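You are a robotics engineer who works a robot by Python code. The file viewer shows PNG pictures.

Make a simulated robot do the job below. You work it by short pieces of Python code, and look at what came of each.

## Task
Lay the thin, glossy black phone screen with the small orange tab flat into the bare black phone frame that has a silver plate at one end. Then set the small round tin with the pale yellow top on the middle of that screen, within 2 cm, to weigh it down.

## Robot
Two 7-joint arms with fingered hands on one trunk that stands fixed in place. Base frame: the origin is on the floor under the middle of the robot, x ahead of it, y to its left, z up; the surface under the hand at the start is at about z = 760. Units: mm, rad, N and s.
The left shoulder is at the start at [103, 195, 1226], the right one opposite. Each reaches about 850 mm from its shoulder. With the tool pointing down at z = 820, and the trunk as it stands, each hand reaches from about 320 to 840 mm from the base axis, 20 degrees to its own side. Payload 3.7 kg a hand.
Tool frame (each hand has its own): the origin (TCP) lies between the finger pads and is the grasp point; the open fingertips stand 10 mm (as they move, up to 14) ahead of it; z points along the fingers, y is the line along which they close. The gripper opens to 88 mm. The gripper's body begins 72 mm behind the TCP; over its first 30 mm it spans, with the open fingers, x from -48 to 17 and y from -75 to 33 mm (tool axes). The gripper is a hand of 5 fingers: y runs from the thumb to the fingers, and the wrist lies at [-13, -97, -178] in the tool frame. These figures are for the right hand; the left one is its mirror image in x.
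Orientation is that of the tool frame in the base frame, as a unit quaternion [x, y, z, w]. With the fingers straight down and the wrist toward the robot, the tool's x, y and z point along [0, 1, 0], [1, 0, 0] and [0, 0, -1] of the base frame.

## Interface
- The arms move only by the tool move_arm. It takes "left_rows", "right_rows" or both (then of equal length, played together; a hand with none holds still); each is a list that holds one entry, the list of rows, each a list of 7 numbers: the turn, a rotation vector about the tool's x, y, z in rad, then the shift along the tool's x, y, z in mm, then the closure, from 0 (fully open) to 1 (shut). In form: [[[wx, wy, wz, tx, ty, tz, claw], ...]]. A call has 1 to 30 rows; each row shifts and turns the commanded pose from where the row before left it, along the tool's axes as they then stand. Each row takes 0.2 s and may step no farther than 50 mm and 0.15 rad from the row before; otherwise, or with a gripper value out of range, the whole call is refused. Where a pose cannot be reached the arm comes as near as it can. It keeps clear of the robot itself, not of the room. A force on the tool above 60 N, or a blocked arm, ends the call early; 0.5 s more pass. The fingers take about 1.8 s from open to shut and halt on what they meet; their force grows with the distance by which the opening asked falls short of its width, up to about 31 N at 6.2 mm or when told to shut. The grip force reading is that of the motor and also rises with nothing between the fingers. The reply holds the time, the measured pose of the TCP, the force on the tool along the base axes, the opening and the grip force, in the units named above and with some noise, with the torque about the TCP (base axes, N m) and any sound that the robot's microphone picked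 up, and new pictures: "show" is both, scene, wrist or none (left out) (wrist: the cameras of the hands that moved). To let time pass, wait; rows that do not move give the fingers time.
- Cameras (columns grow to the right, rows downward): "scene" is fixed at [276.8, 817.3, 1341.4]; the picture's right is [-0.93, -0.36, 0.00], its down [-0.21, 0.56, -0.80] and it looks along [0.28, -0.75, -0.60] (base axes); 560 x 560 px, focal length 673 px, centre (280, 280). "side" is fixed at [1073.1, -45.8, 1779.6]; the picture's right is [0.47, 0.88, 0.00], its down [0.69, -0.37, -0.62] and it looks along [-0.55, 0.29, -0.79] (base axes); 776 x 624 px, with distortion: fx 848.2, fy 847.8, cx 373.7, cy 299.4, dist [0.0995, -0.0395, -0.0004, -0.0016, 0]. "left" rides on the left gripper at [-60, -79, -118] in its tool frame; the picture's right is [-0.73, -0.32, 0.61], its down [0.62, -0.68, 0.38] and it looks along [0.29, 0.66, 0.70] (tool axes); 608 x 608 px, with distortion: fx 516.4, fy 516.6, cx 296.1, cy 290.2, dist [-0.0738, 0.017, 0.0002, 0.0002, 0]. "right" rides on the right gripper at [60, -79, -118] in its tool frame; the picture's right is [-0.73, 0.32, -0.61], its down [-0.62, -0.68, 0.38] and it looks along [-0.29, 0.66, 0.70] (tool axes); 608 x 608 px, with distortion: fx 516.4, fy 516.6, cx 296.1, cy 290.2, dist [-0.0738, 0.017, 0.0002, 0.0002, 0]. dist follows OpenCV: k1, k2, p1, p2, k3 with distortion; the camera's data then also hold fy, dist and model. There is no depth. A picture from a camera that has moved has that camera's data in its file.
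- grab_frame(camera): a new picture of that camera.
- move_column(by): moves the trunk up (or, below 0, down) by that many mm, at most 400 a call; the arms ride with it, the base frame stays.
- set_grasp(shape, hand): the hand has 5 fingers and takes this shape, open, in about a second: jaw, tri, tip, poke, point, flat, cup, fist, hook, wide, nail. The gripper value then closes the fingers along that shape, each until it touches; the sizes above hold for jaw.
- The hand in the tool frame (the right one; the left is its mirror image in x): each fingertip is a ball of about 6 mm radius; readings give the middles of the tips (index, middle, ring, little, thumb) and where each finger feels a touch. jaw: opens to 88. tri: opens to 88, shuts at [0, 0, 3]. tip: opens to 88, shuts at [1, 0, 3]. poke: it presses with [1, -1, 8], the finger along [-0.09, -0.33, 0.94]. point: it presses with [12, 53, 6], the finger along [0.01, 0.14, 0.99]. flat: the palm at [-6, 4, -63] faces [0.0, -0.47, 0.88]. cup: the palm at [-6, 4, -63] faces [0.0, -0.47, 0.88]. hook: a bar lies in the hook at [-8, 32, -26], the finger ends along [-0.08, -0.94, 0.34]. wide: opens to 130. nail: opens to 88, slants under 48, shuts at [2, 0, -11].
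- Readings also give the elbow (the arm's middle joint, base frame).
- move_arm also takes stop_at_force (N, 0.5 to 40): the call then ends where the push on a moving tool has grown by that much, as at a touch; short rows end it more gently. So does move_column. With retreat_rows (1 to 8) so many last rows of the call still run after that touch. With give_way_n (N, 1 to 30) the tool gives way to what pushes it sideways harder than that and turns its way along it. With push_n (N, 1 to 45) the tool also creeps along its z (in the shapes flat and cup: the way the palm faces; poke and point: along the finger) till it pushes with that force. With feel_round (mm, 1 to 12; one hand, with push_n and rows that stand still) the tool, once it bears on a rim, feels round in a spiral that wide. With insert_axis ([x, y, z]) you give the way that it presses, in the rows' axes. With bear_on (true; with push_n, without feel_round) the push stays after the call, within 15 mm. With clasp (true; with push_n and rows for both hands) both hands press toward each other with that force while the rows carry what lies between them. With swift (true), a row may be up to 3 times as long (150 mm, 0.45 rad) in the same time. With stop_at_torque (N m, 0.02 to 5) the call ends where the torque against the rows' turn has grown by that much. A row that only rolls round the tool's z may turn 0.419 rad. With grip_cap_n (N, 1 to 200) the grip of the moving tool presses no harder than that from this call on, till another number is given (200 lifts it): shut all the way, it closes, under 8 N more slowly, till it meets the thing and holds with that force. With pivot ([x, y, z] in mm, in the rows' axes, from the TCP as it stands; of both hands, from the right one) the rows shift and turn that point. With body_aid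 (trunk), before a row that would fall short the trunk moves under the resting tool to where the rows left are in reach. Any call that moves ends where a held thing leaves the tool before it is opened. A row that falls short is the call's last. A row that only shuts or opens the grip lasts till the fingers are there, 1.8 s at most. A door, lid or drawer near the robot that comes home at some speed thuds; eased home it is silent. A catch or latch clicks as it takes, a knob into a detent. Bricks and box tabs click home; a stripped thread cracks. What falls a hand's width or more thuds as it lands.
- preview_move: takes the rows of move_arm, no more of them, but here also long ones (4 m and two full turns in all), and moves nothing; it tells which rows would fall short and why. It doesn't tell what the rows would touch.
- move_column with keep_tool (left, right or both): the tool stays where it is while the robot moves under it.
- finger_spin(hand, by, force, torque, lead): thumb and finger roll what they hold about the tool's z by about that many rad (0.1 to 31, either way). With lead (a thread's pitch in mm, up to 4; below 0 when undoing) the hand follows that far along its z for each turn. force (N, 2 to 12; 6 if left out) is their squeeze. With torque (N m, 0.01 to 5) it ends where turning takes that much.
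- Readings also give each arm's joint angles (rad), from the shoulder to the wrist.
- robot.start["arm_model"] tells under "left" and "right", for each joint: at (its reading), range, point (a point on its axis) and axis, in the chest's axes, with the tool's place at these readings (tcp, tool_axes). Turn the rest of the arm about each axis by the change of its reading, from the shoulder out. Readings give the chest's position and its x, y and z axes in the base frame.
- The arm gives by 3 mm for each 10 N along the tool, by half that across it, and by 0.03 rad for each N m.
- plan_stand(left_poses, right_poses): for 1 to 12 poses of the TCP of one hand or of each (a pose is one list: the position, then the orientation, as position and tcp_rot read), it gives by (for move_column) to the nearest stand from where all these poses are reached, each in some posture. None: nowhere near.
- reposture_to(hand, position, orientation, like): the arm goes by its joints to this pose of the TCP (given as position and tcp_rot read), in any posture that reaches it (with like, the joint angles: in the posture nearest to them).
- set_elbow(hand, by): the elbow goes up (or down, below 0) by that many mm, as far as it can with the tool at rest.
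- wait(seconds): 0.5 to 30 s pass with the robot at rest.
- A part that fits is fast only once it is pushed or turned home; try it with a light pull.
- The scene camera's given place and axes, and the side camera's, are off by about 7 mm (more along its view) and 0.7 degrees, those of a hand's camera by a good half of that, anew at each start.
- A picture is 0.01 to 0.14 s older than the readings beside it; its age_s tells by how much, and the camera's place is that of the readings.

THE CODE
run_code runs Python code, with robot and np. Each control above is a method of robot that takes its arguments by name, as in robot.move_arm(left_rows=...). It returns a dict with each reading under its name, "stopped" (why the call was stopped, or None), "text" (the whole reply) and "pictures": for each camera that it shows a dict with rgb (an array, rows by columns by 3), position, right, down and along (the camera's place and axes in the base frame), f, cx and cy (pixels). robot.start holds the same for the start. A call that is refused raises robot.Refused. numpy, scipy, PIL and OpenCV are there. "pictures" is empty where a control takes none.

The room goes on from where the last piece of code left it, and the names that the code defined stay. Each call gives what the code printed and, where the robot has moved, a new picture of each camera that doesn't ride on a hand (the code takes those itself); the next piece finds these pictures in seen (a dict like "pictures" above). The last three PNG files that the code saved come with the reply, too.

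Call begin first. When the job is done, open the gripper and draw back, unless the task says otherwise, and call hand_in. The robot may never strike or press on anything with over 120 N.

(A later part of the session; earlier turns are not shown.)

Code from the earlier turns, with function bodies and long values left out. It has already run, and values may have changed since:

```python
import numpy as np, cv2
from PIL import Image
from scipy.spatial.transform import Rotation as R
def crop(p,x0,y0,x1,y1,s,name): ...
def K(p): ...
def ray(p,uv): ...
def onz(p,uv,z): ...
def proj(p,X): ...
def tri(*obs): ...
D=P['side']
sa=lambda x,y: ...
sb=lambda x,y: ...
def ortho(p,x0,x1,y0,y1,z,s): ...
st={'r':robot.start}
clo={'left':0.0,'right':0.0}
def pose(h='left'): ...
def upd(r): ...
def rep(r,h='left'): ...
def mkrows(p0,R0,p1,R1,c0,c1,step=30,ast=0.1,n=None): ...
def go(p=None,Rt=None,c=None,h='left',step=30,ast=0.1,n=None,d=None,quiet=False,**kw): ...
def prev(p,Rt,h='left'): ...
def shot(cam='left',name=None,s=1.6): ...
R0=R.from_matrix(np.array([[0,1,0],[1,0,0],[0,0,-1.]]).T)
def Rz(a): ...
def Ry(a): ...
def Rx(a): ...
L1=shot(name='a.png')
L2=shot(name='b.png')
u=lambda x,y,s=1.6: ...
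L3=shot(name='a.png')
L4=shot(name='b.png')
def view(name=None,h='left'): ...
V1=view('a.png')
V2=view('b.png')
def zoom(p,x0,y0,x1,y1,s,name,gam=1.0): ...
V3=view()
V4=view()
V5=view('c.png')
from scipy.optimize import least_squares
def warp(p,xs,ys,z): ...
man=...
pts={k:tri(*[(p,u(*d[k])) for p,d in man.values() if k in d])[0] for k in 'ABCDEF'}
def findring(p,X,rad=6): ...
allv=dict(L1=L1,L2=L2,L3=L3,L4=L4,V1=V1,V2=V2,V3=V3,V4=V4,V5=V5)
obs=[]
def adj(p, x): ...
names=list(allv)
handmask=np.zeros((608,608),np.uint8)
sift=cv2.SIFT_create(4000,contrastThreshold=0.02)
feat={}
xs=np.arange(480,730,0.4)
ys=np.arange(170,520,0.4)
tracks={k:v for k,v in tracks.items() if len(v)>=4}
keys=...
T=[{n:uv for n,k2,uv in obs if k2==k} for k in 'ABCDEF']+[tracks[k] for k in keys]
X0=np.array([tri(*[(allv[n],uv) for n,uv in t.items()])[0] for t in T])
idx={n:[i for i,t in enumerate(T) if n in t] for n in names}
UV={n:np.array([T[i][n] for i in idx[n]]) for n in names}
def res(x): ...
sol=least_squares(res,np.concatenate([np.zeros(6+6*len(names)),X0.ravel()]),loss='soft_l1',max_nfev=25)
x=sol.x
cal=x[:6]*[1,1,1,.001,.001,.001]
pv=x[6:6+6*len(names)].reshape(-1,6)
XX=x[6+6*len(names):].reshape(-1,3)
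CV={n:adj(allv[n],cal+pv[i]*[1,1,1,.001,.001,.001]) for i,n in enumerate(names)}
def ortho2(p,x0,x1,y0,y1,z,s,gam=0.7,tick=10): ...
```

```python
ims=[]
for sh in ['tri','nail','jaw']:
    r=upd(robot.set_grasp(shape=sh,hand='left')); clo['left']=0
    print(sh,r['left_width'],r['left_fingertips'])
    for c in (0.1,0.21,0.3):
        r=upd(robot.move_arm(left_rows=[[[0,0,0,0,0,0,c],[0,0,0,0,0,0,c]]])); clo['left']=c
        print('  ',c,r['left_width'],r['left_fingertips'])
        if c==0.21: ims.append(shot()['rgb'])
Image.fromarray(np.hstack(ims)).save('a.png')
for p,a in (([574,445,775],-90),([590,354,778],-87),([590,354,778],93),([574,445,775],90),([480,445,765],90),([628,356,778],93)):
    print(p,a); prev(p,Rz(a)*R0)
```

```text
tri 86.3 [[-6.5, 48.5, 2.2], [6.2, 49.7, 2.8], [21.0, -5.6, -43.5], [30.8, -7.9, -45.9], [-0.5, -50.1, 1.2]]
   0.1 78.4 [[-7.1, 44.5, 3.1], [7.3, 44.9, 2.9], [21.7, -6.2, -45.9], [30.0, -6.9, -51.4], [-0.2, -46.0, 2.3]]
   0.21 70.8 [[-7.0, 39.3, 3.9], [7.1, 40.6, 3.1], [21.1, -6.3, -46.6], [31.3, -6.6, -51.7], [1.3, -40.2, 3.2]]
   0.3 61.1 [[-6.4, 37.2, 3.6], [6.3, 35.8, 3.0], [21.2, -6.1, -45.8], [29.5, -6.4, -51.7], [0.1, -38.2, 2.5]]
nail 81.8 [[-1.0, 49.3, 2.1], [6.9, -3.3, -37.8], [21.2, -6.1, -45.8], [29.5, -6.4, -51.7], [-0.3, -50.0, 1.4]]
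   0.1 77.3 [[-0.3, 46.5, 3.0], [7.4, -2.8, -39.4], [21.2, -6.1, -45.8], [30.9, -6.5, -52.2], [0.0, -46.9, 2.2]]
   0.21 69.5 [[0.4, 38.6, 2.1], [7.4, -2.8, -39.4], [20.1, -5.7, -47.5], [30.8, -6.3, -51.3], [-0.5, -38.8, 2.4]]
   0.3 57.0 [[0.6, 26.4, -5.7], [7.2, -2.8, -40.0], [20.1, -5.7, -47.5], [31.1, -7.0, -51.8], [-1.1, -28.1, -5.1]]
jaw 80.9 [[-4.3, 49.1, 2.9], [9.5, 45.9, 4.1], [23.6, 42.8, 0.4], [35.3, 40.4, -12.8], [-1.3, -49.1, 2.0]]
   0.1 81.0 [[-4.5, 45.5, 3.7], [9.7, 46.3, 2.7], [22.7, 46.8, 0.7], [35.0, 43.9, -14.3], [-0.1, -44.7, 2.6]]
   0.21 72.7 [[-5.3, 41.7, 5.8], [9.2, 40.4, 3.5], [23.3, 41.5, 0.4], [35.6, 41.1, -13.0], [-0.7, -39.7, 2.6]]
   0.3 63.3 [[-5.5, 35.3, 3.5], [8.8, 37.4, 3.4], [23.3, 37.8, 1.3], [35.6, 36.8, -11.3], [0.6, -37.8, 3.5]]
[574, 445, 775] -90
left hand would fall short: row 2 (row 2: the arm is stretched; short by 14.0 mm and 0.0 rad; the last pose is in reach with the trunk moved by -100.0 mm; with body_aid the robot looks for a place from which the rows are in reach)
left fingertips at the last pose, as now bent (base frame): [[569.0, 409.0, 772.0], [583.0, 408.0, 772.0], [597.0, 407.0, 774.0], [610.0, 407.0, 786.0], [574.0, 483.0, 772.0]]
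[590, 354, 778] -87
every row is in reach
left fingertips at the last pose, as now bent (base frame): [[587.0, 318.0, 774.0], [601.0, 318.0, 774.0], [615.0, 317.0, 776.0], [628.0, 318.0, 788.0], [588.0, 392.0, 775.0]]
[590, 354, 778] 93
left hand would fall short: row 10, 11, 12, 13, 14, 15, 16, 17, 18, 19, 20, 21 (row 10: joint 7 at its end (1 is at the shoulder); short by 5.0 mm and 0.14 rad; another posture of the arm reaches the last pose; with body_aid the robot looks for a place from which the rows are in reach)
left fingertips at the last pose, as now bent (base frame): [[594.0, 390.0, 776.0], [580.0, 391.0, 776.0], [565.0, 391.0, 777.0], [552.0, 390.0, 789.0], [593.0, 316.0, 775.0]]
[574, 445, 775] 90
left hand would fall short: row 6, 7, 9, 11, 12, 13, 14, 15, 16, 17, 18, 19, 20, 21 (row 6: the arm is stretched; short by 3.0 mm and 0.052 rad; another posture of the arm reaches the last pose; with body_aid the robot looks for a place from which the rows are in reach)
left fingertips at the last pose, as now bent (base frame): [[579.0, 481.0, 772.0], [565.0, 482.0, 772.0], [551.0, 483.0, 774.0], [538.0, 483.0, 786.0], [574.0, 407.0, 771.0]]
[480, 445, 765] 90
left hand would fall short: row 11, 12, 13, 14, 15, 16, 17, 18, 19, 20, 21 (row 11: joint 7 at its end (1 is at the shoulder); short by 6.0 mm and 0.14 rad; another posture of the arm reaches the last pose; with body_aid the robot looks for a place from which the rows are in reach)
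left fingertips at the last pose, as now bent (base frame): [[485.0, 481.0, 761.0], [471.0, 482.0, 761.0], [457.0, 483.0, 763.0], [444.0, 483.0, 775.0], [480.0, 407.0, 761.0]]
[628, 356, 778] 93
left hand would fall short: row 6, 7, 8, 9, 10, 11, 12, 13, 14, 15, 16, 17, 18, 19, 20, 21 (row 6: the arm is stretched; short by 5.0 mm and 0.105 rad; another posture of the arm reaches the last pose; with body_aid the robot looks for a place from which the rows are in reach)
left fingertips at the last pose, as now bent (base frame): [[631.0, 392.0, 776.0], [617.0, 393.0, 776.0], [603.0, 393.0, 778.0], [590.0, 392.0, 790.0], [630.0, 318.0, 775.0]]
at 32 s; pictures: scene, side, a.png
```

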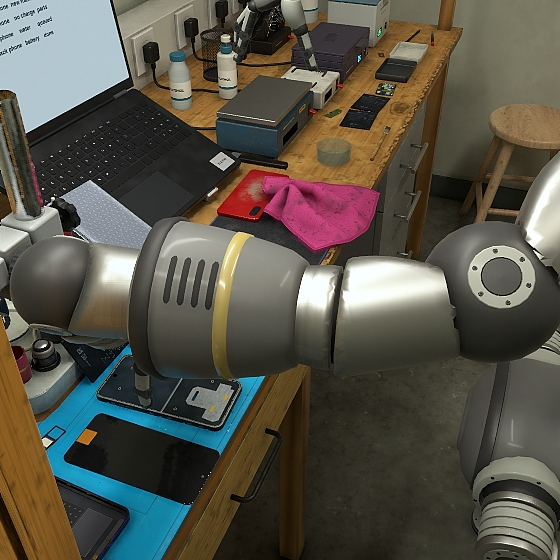

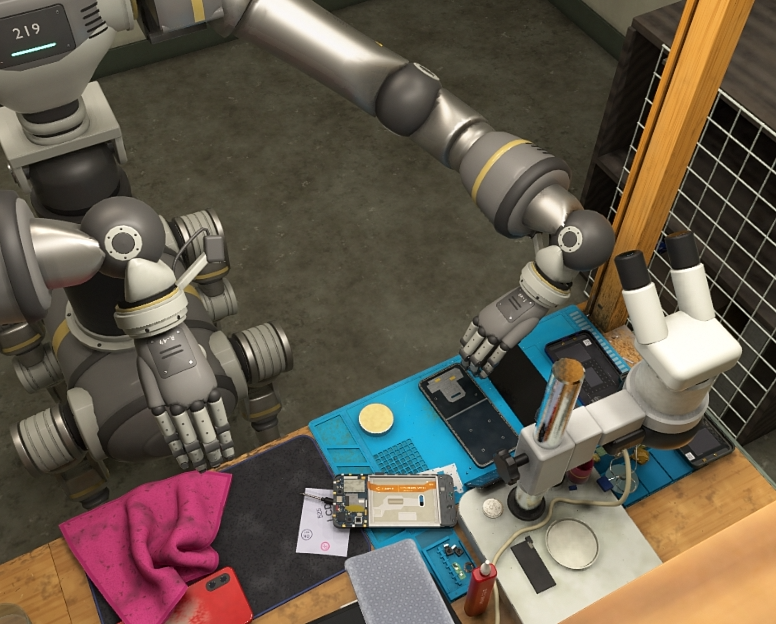

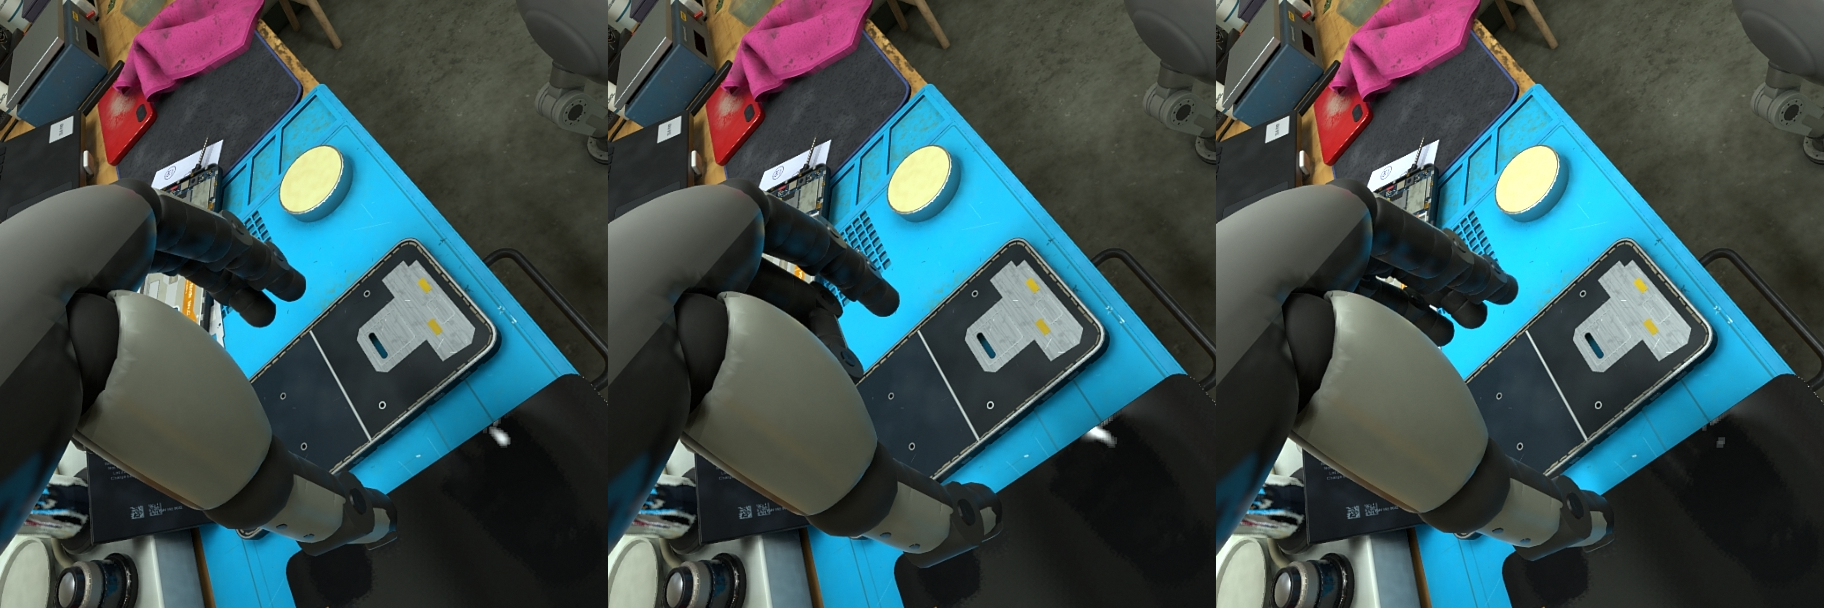

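```python
r=upd(robot.set_grasp(shape='tri',hand='left')); clo['left']=0
go([520,400,840],Rz(-90)*R0,c=0.1)
r=upd(robot.move_column(by=-110,keep_tool='both')); print(r['text'])
prev([574,445,772],Rz(-90)*R0)
# project vertical lines at the post's corners
im=D['rgb'].copy()
for xy in ((533,603),(578,602)):
    uv=proj(D,[[*xy,z] for z in range(765,1300,50)])
    for a in uv: cv2.circle(im,tuple(int(v) for v in a),2,(255,0,0),-1)
Image.fromarray(im).save('a.png')
print(onz(CV['L2'],u(277,787),765),onz(CV['L2'],u(277,820),765),onz(CV['V1'],u(283,838),765),onz(CV['V1'],u(252,908),765))
```

```text
t 33.5 stop None pos [519.6, 398.5, 839.2] q [1.0, 0.0, 0.001, -0.001] F [0.2, 0.1, -0.4] w 80.3 g 0.1
time: 35.9
left_position: [520.5, 399.2, 838.4]
left_tcp_rot: [1.0, 0.0, 0.002, -0.002]
left_ft_force: [-0.1, -0.1, -0.5]
left_wrist_torque: [0.0, 0.02, -0.01]
left_width: 79.9
left_grasp_force: 0.0
left_shape: tri
left_fingertips: [[-7.8, 45.4, 4.1], [8.1, 45.2, 3.9], [20.6, -5.9, -47.3], [31.1, -6.8, -52.1], [-0.5, -47.3, 2.2]]
left_joint angles: [0.515, 1.215, 0.056, 1.731, 1.861, -1.576, -1.405]
left_elbow: [230.1, 507.6, 995.0]
right_position: [597.4, 10.6, 1037.0]
right_tcp_rot: [0.707, 0.707, 0.001, 0.001]
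right_ft_force: [0.8, -0.4, -1.0]
right_wrist_torque: [0.0, 0.01, -0.02]
right_width: 87.6
right_grasp_force: 0.1
right_shape: jaw
right_fingertips: [[4.7, 49.2, 2.3], [-8.9, 50.1, 3.5], [-22.9, 50.6, 0.3], [-35.9, 48.4, -16.4], [-0.1, -50.9, 1.2]]
right_joint angles: [2.197, 0.422, -1.342, 2.086, -2.007, 1.792, -1.585]
right_elbow: [508.7, -304.6, 1149.9]
trunk travel left (down, up): [-135.0, 281.0]
chest position: [178.9, 0.5, 1119.6]
chest axes: [[0.8695, 0.0, -0.494], [0.0, 1.0, 0.0], [0.494, 0.0, 0.8695]]
every row is in reach
left fingertips at the last pose, as now bent (base frame): [[566.0, 400.0, 768.0], [582.0, 400.0, 768.0], [595.0, 451.0, 819.0], [605.0, 452.0, 824.0], [574.0, 492.0, 770.0]]
[539.8 599.1 765. ] [526.2 603.  765. ] [557.8 601.6 765. ] [528.8 604.7 765. ]
at 36 s; pictures: scene, side, a.png
```

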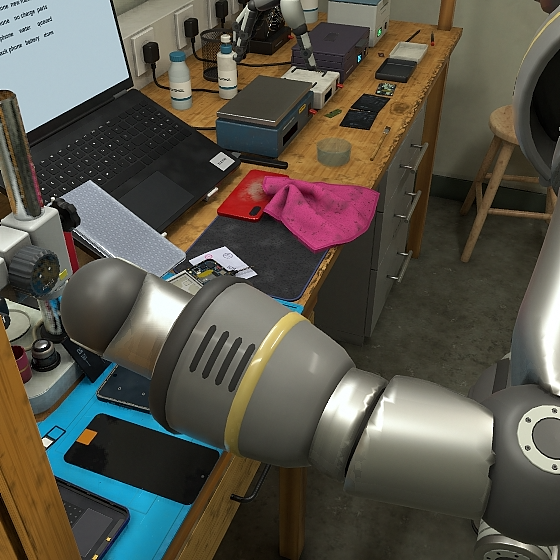

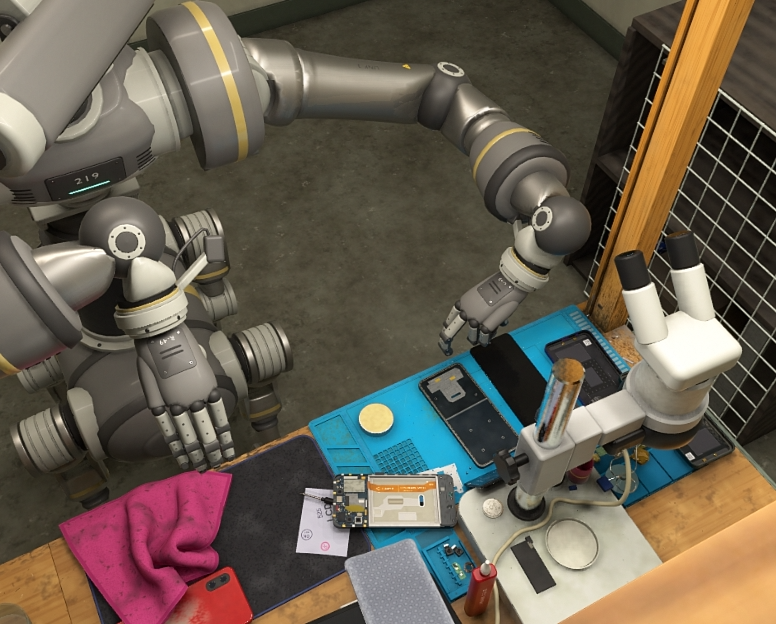

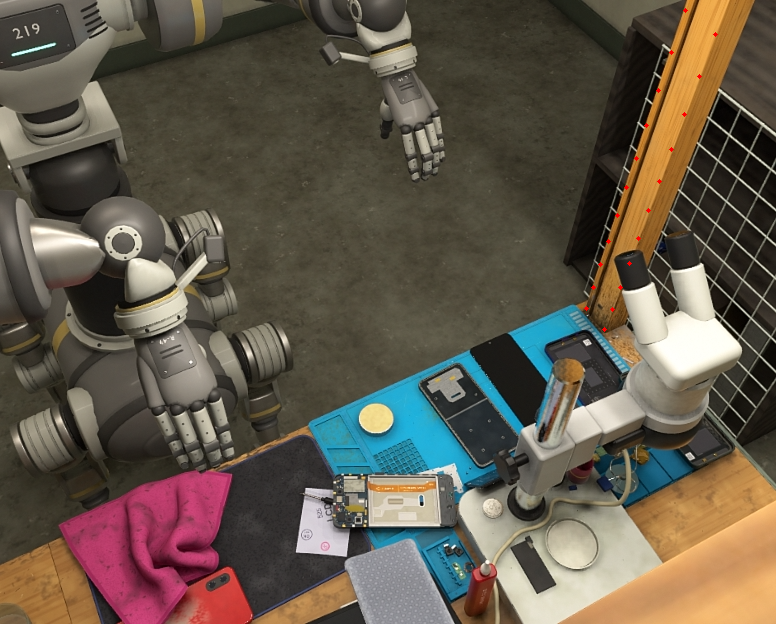

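```python
RG=Rz(-90)*R0
r=upd(robot.set_elbow(hand='left',by=60)); print(r['left_elbow'],r['left_joint angles'])
r=go([574,420,815],RG,step=15,stop_at_force=8); print(r['left_elbow'],r['left_joint angles'])
r=go([574,445,795],RG,step=10,stop_at_force=6); print(r['left_elbow'],r['left_joint angles'],r['left_fingertips'])
A=view('a.png')
```

```text
[228.0, 524.2, 1056.3] [0.56, 1.422, -0.176, 1.735, 2.044, -1.37, -1.485]
t 39.8 stop None pos [575.3, 422.2, 815.4] q [1.0, -0.001, 0.001, -0.002] F [-0.7, -0.9, -0.2] w 79.9 g 0.0
[283.8, 494.2, 987.8] [0.932, 1.155, -0.339, 1.447, 1.824, -1.602, -1.524]
t 41.4 stop None pos [573.2, 442.3, 796.3] q [1.0, -0.002, -0.002, 0.005] F [0.0, -0.2, 0.9] w 79.9 g 0.0
[282.5, 492.4, 982.8] [0.932, 1.134, -0.346, 1.339, 1.813, -1.621, -1.621] [[-7.8, 45.4, 4.1], [8.1, 45.2, 3.9], [20.6, -5.9, -47.3], [31.1, -6.8, -52.1], [-0.5, -47.3, 2.2]]
at 42 s; pictures: scene, side, a.png
```

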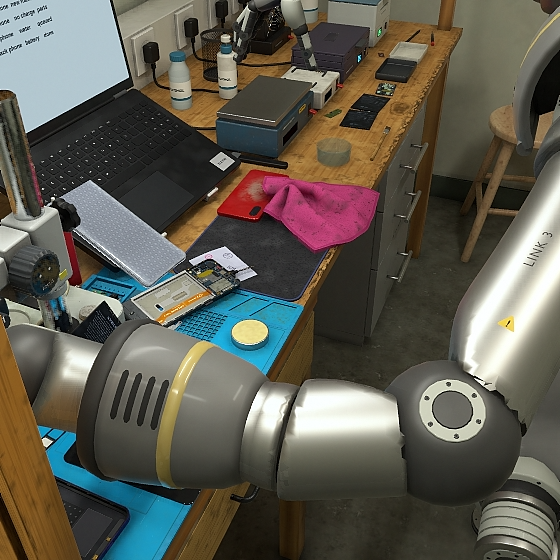

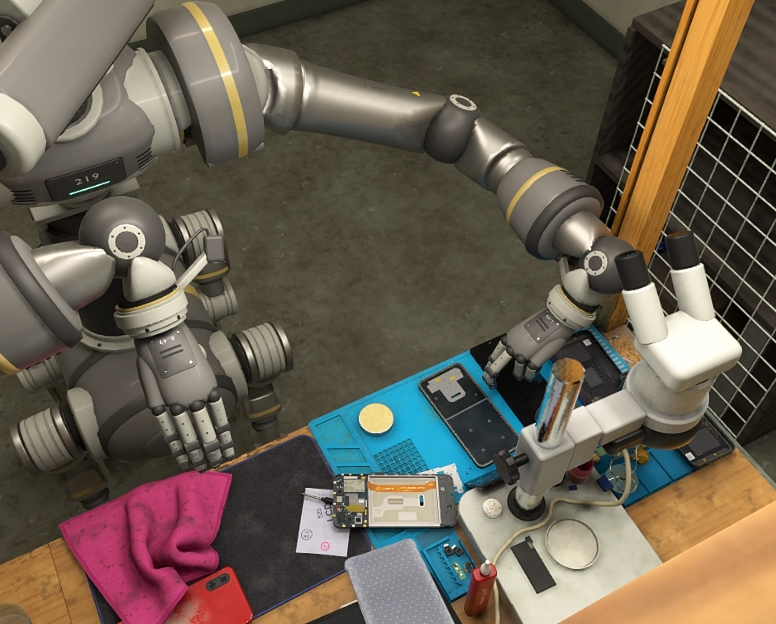

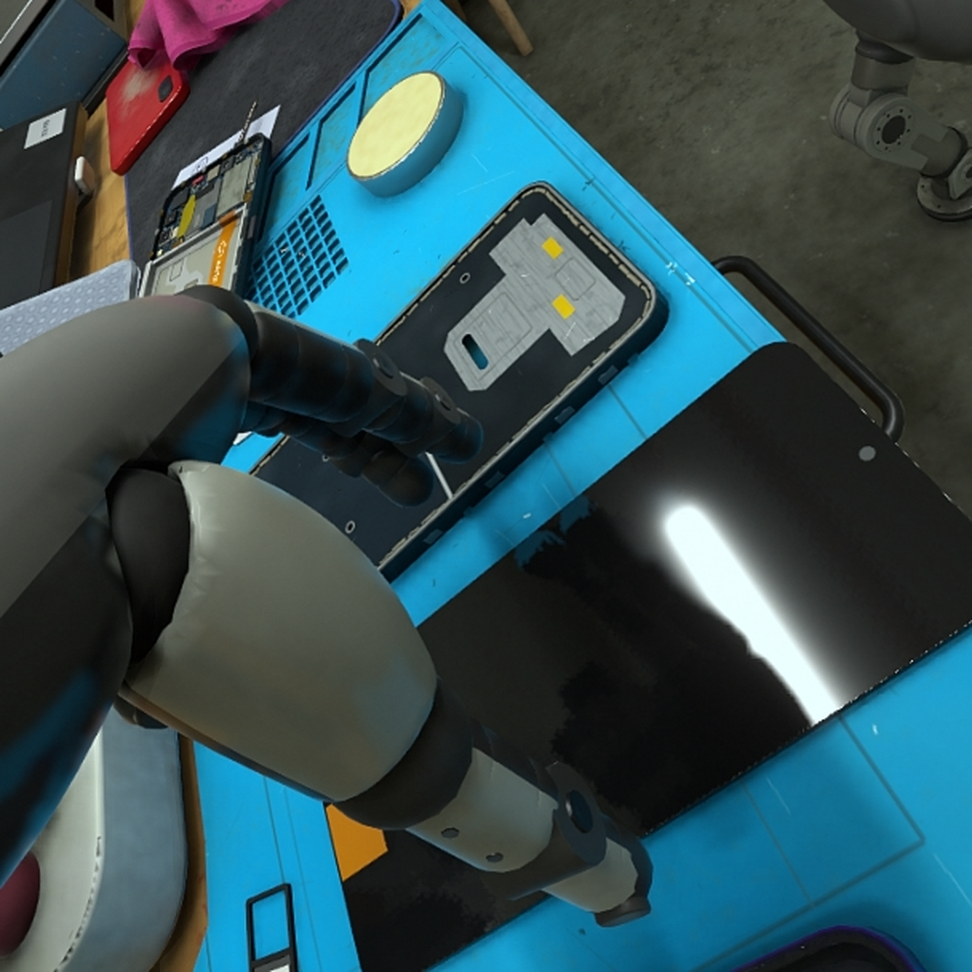

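```python
RING={k:XX[i] for i,k in enumerate('ABCDEF')}
def chk(p):
    q=adj(p,cal);o=[]
    for k,X in RING.items():
        uv,sc,Xn=findring(q,X)
        if sc>0.6:o.append((Xn-X)[:2]);print(k,round(sc,2),(Xn-X)[:2],end=' | ')
    print();return q
q=chk(A)
def tips(h='left'):
    p,Rr=pose(h);return p+Rr.apply(np.array(st['r'][h+'_fingertips']))
r=go([574,445.5,784],RG,step=6,stop_at_force=4)
print(tips()[[0,1,4]])
A=view('a.png');q=chk(A)
Image.fromarray(ortho2(q,490,670,360,520,767,5)).save('b.png')
```

```text
D 0.61 [-0.5  0.2] | E 0.77 [0.1 0.9] | 
t 43.0 stop None pos [574.3, 446.7, 782.7] q [1.0, 0.004, 0.0, -0.002] F [-0.5, -0.3, -0.2] w 79.9 g 0.1
[[566.9 401.3 778.4]
 [582.8 401.6 778.6]
 [573.4 494.  780.7]]
D 0.6 [0.  0.1] | E 0.76 [-0.2 -0.1] |
at 43 s; pictures: scene, side, a.png, b.png
```

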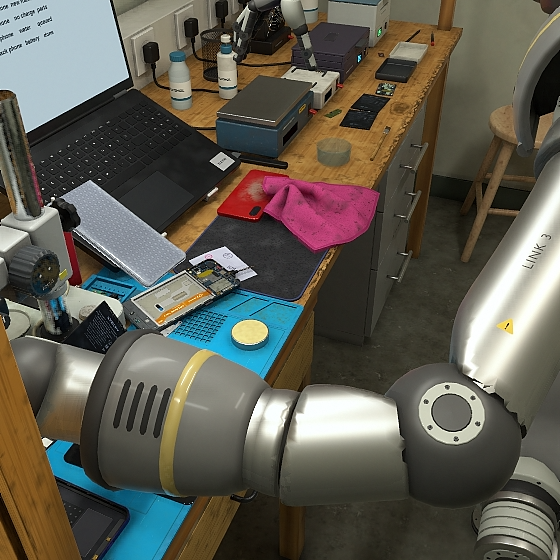

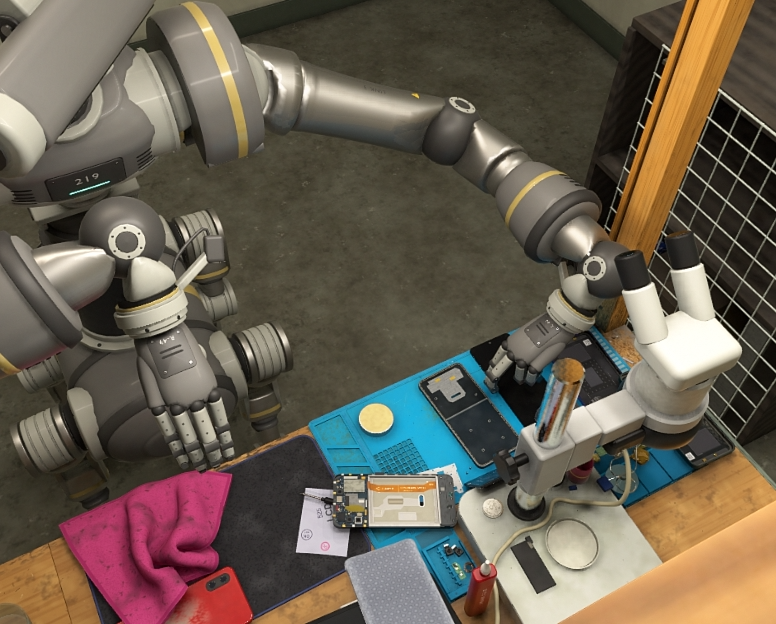

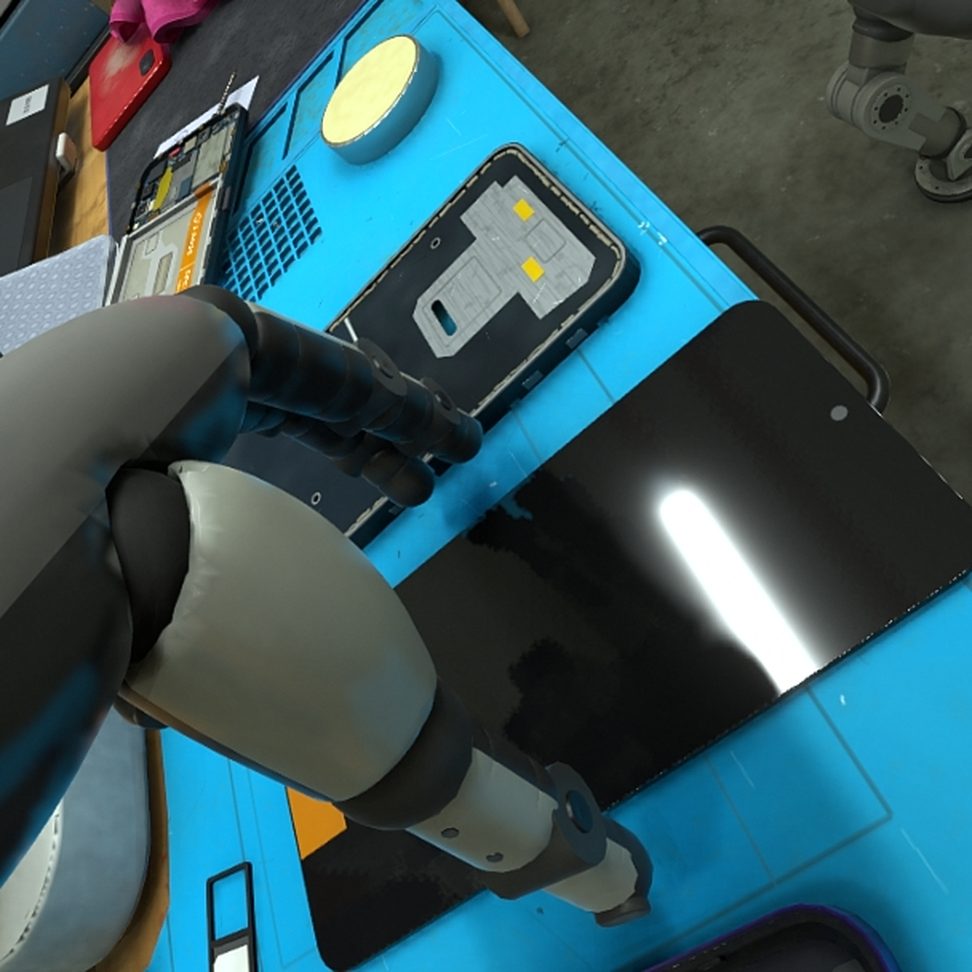

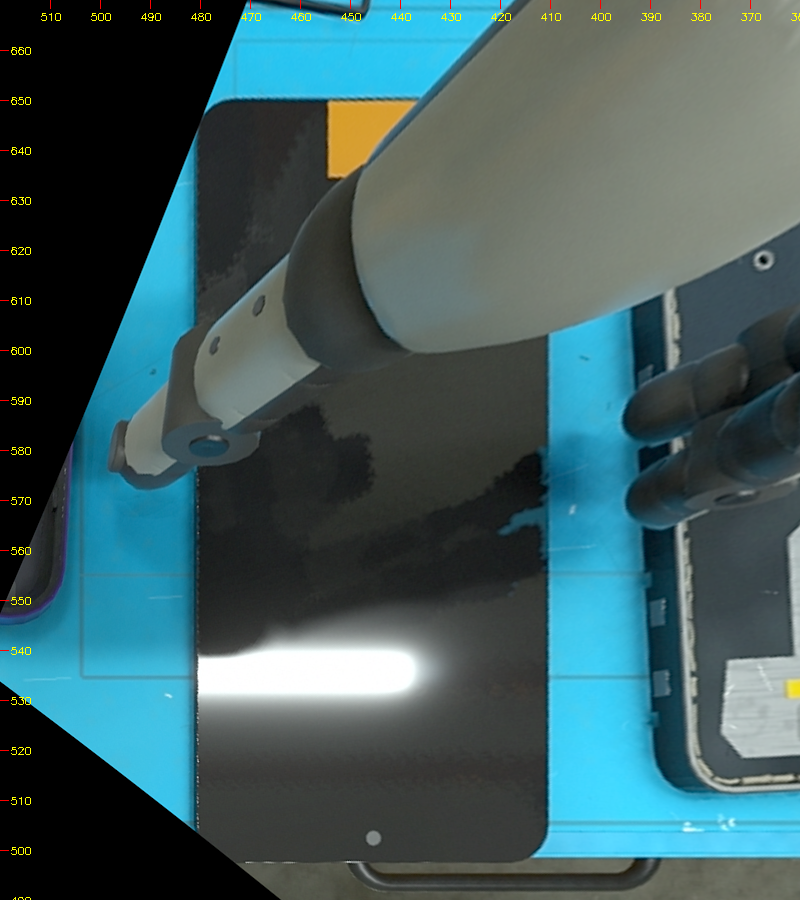

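```python
RG2=Rx(-0.7)*RG
r=go([574,445.3,779],RG2,step=3,stop_at_force=3)
r=go(d=[0,0,-8],step=1.0,stop_at_force=2.5); print(r['text']); print(tips()[[0,1,4]])
A=view('a.png'); print(st['r']['left_mean force'])
```

```text
t 44.3 stop None pos [574.1, 444.2, 779.1] q [1.0, -0.001, -0.002, 0.007] F [0.3, 0.7, -0.2] w 79.9 g 0.0
t 46.4 stop None pos [574.3, 444.8, 772.7] q [1.0, -0.001, -0.001, 0.007] F [0.1, 0.5, 1.1] w 79.6 g 0.1
time: 46.4
left_position: [574.3, 444.8, 772.7]
left_tcp_rot: [1.0, -0.001, -0.001, 0.007]
left_ft_force: [0.1, 0.5, 1.1]
left_wrist_torque: [-0.06, -0.03, -0.04]
left_width: 79.6
left_grasp_force: 0.1
left_shape: tri
left_fingertips: [[-7.8, 45.4, 4.1], [8.1, 45.2, 3.9], [20.6, -5.9, -47.3], [31.1, -6.8, -52.1], [-0.5, -47.3, 2.2]]
left_touch: [-, [8.9, 46.9, 10.4], -, -, -]
left_joint angles: [0.923, 1.101, -0.356, 1.288, 1.791, -1.604, -1.67]
left_elbow: [285.2, 485.7, 972.2]
right_position: [597.2, 11.4, 1036.2]
right_tcp_rot: [0.707, 0.707, 0.0, 0.0]
right_ft_force: [0.4, -0.5, 0.1]
right_wrist_torque: [-0.01, -0.01, 0.0]
right_width: 87.6
right_grasp_force: 0.0
right_shape: jaw
right_fingertips: [[4.7, 49.2, 2.3], [-8.9, 50.1, 3.5], [-22.9, 50.6, 0.3], [-35.9, 48.4, -16.4], [-0.1, -50.9, 1.2]]
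right_joint angles: [2.199, 0.422, -1.342, 2.086, -2.005, 1.794, -1.585]
right_elbow: [512.4, -305.1, 1151.4]
left joints allow a turn about the tool's z of: [1.571, -1.222]
trunk travel left (down, up): [-135.0, 281.0]
chest position: [178.7, 0.1, 1119.5]
chest axes: [[0.8679, 0.0, -0.4967], [0.0, 1.0, 0.0001], [0.4967, -0.0001, 0.8679]]
[[566.4 399.4 769.3]
 [582.3 399.5 769.4]
 [573.9 492.1 769.8]]
[-0.03, -0.1, 1.3]
at 47 s; pictures: scene, side, a.png
```

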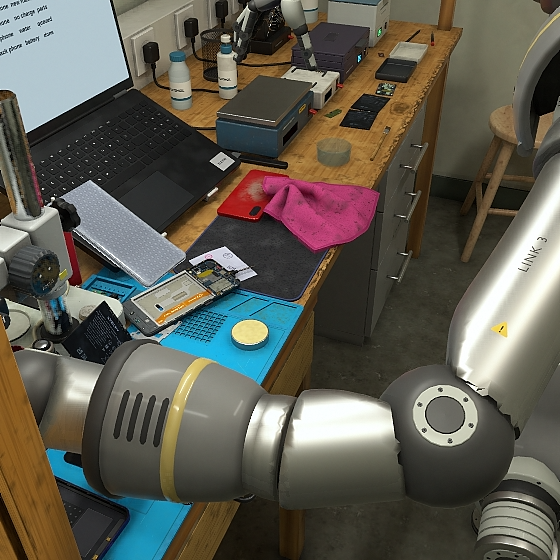

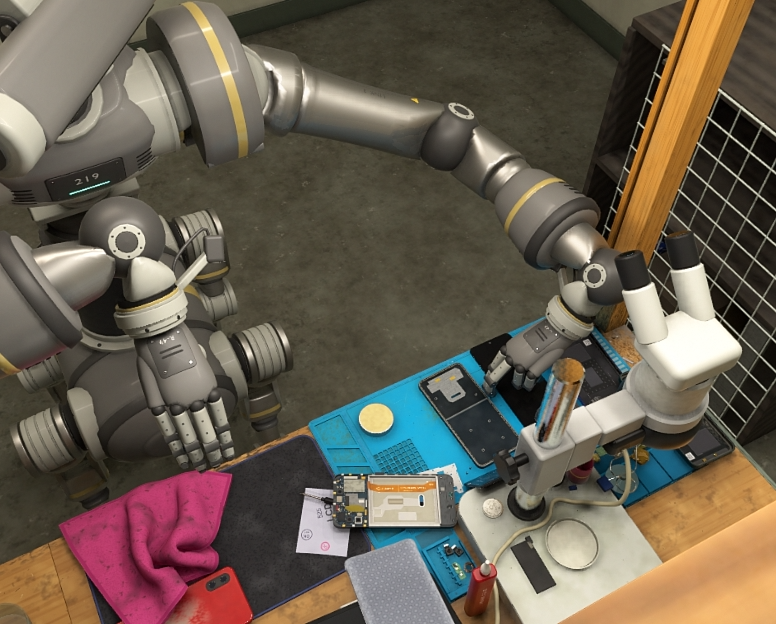

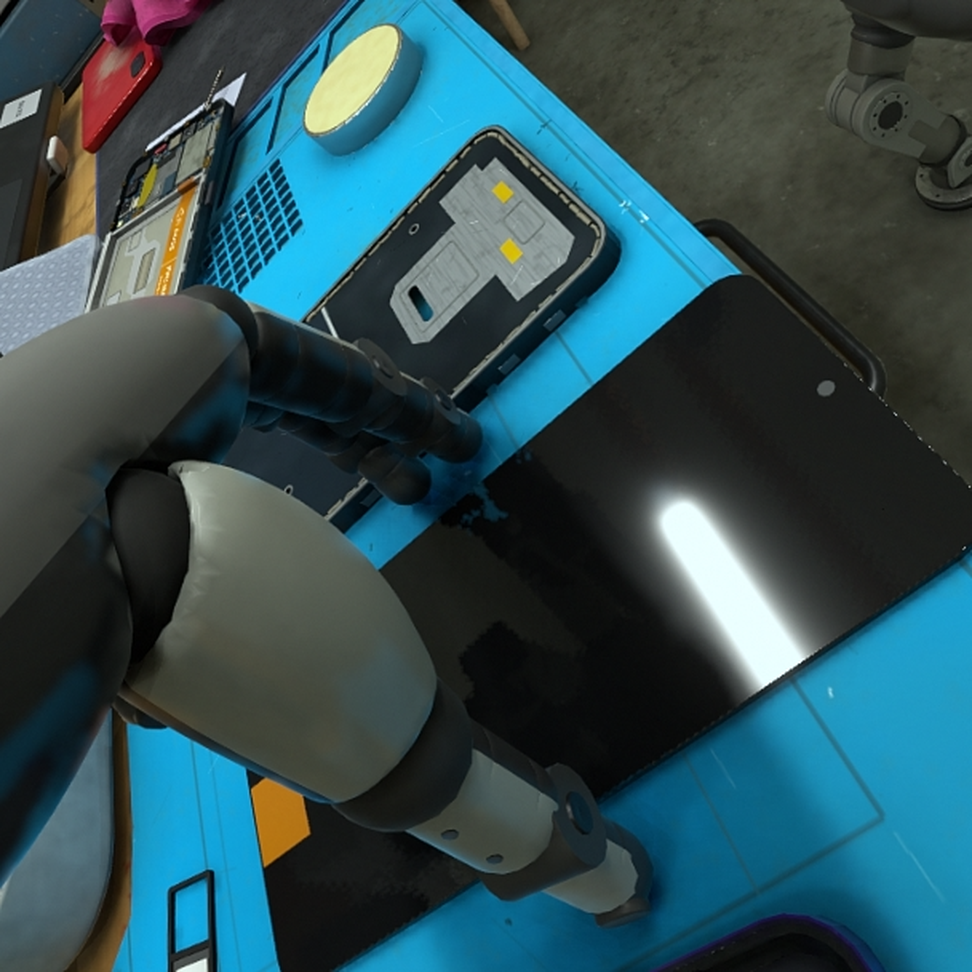

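```python
def show(r,h='left'):
    rep(r,h); print('   tips',r[h+'_fingertips'],'\n   touch',r.get(h+'_touch'),'meanF',r.get(h+'_mean force'),'T',r[h+'_wrist_torque'])
z=lambda c:[0,0,0,0,0,0,c]
r=upd(robot.move_arm(left_rows=[[z(0.1)]*4],push_n=4)); show(r)
r=upd(robot.move_arm(left_rows=[[z(0.15),z(0.2),z(0.25),z(0.3),z(0.35),z(0.35),z(0.35)]],push_n=4,grip_cap_n=6)); clo['left']=0.35; show(r); print(r['text'][:600])
A=view('a.png'); show(st['r'])
```

```text
t 48.0 stop None pos [574.6, 444.3, 771.7] q [1.0, 0.0, -0.001, 0.009] F [0.3, 0.5, 4.1] w 79.3 g 0.0
   tips [[-7.8, 45.4, 4.1], [6.7, 44.9, 3.3], [20.6, -5.9, -47.3], [31.1, -6.8, -52.1], [-0.5, -47.3, 2.2]] 
   touch [None, [9.5, 46.9, 10.2], None, None, [0.1, -47.1, 8.3]] meanF [0.01, 0.4, 3.45] T [-0.13, 0.0, 0.04]
t 50.1 stop None pos [574.3, 444.9, 773.4] q [1.0, 0.0, -0.001, 0.006] F [0.3, 1.0, 2.9] w 71.5 g 5.1
   tips [[-7.4, 38.6, 4.5], [7.6, 37.5, 3.9], [20.7, -4.1, -53.6], [30.0, -5.8, -57.7], [1.2, -37.7, 3.4]] 
   touch [[-7.2, 34.9, 8.1], None, None, None, [-2.0, -41.0, 8.7]] meanF [0.01, 0.96, 4.41] T [0.07, -0.03, -0.03]
time: 50.1
left_position: [574.3, 444.9, 773.4]
left_tcp_rot: [1.0, 0.0, -0.001, 0.006]
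left_ft_force: [0.3, 1.0, 2.9]
left_mean force: [0.01, 0.96, 4.41]
left_wrist_torque: [0.07, -0.03, -0.03]
left_width: 71.5
left_grasp_force: 5.1
left_shape: tri
left_fingertips: [[-7.4, 38.6, 4.5], [7.6, 37.5, 3.9], [20.7, -4.1, -53.6], [30.0, -5.8, -57.7], [1.2, -37.7, 3.4]]
left_touch: [[-7.2, 34.9, 8.1], -, -, -, [-2.0, -41.0, 8.7]]
left_joint angles: [0.922, 1.103, -0.353, 1.292, 1.791, -1.602, -1.669]
left_elbow: [284.0, 484.9, 970.4]
right_position: [597.1, 11.4, 1036.4]
right_tcp_rot: [0.707, 0.707,
t 50.6 stop None pos [574.3, 444.8, 773.5] q [1.0, 0.0, -0.001, 0.006] F [0.3, 0.9, 2.7] w 67.2 g 5.0
   tips [[-6.9, 38.6, 4.1], [7.4, 36.9, 3.9], [20.7, -4.1, -53.6], [30.2, -6.3, -57.0], [0.0, -37.0, 3.3]] 
   touch [[-6.6, 34.9, 8.3], [6.8, 35.2, 7.8], None, None, [-1.1, -37.2, 8.2]] meanF [-0.02, 0.98, 2.5] T [0.07, -0.01, -0.04]
at 51 s; pictures: scene, side, a.png
```

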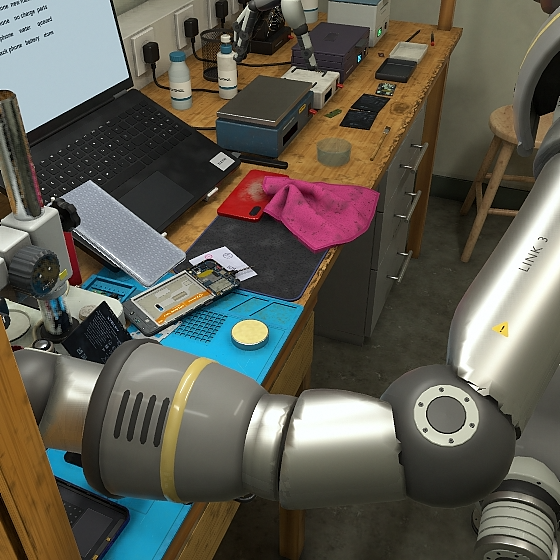

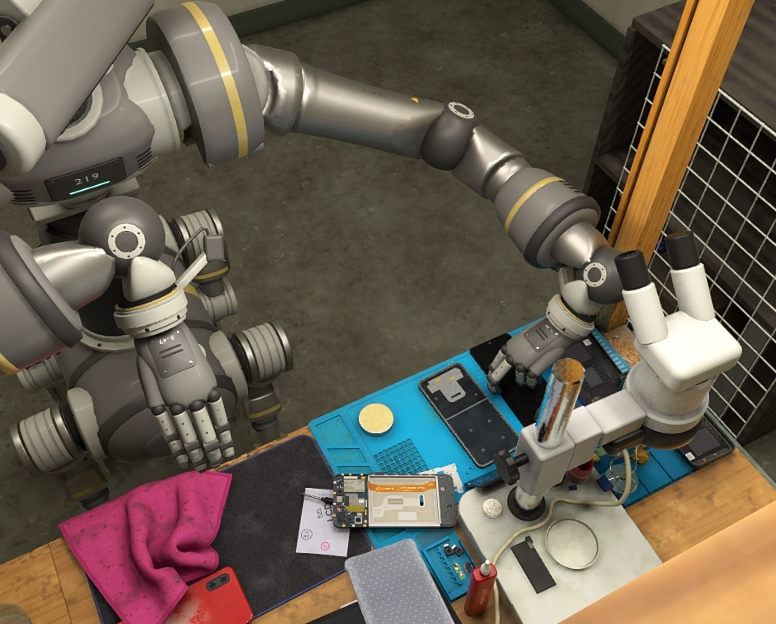

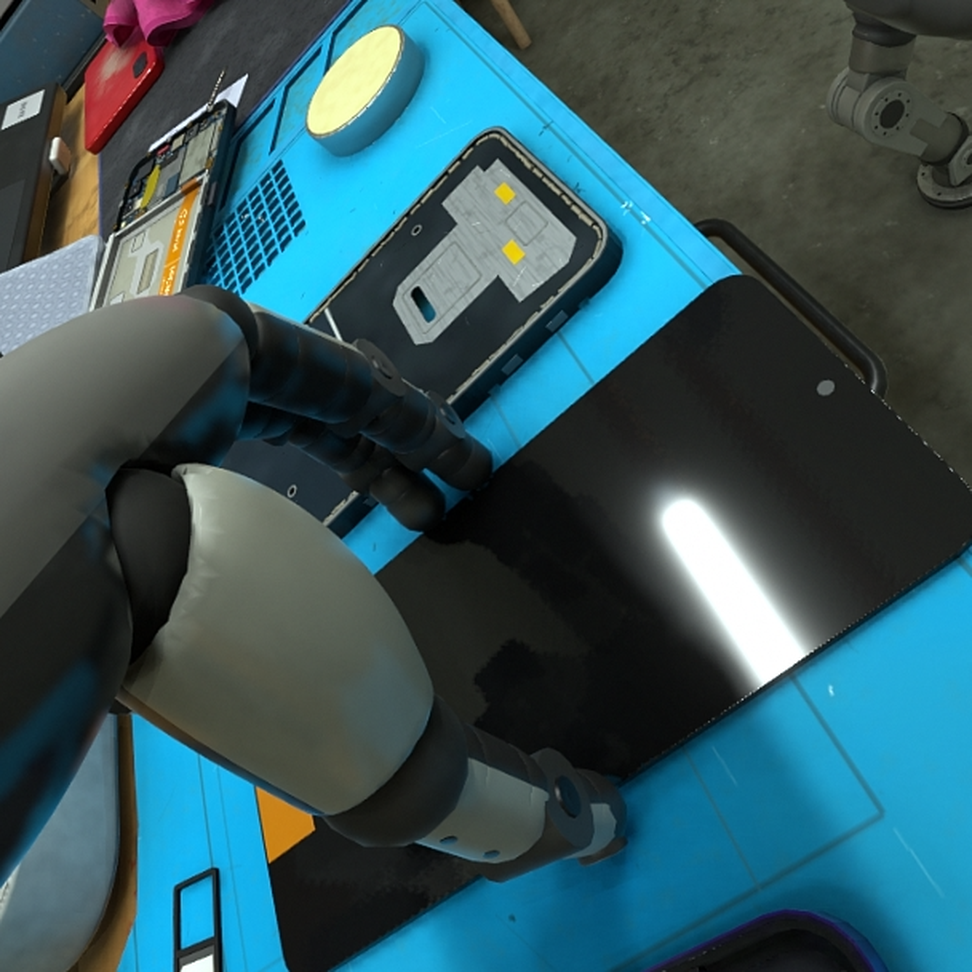

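```python
r=upd(robot.wait(seconds=0.5)); show(r)
r=go(d=[0,0,5],step=1); show(r)
B=view('a.png'); show(st['r'])
```

```text
t 51.2 stop None pos [574.3, 444.6, 773.8] q [1.0, -0.001, 0.0, 0.007] F [0.0, 0.8, 3.4] w 59.6 g 6.0
   tips [[-6.9, 36.1, 4.5], [6.9, 34.5, 3.3], [20.7, -4.1, -53.6], [30.2, -6.3, -57.0], [-0.4, -33.7, 3.2]] 
   touch [[-7.3, 35.5, 9.0], [4.1, 34.8, 9.9], None, None, [-0.3, -34.4, 7.8]] meanF [-0.16, 0.66, 2.91] T [0.09, 0.01, 0.0]
t 52.8 stop stopped in row 5 (left hand): the held thing left the tool; the commanded pose is now the measured one pos [573.6, 444.5, 775.8] q [1.0, -0.001, 0.0, 0.007] F [-0.1, -0.3, 0.2] w 60.1 g 0.1
t 52.8 stop stopped in row 5 (left hand): the held thing left the tool; the commanded pose is now the measured one pos [573.6, 444.5, 775.8] q [1.0, -0.001, 0.0, 0.007] F [-0.1, -0.3, 0.2] w 60.1 g 0.1
   tips [[-8.2, 33.7, 4.1], [7.3, 33.9, 3.1], [21.1, -5.8, -47.2], [30.4, -6.7, -51.2], [-0.8, -35.3, 3.3]] 
   touch None meanF None T [0.01, 0.0, 0.0]
t 53.3 stop None pos [573.6, 444.5, 775.7] q [1.0, -0.001, -0.001, 0.007] F [-0.1, -0.9, -0.5] w 59.9 g 0.0
   tips [[-8.2, 33.7, 4.1], [7.3, 33.9, 3.1], [21.4, -5.3, -46.0], [30.4, -6.7, -51.2], [-0.8, -35.3, 3.3]] 
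   touch None meanF [-0.15, -0.04, 0.22] T [0.0, -0.01, -0.03]
at 53 s; pictures: scene, side, a.png
```

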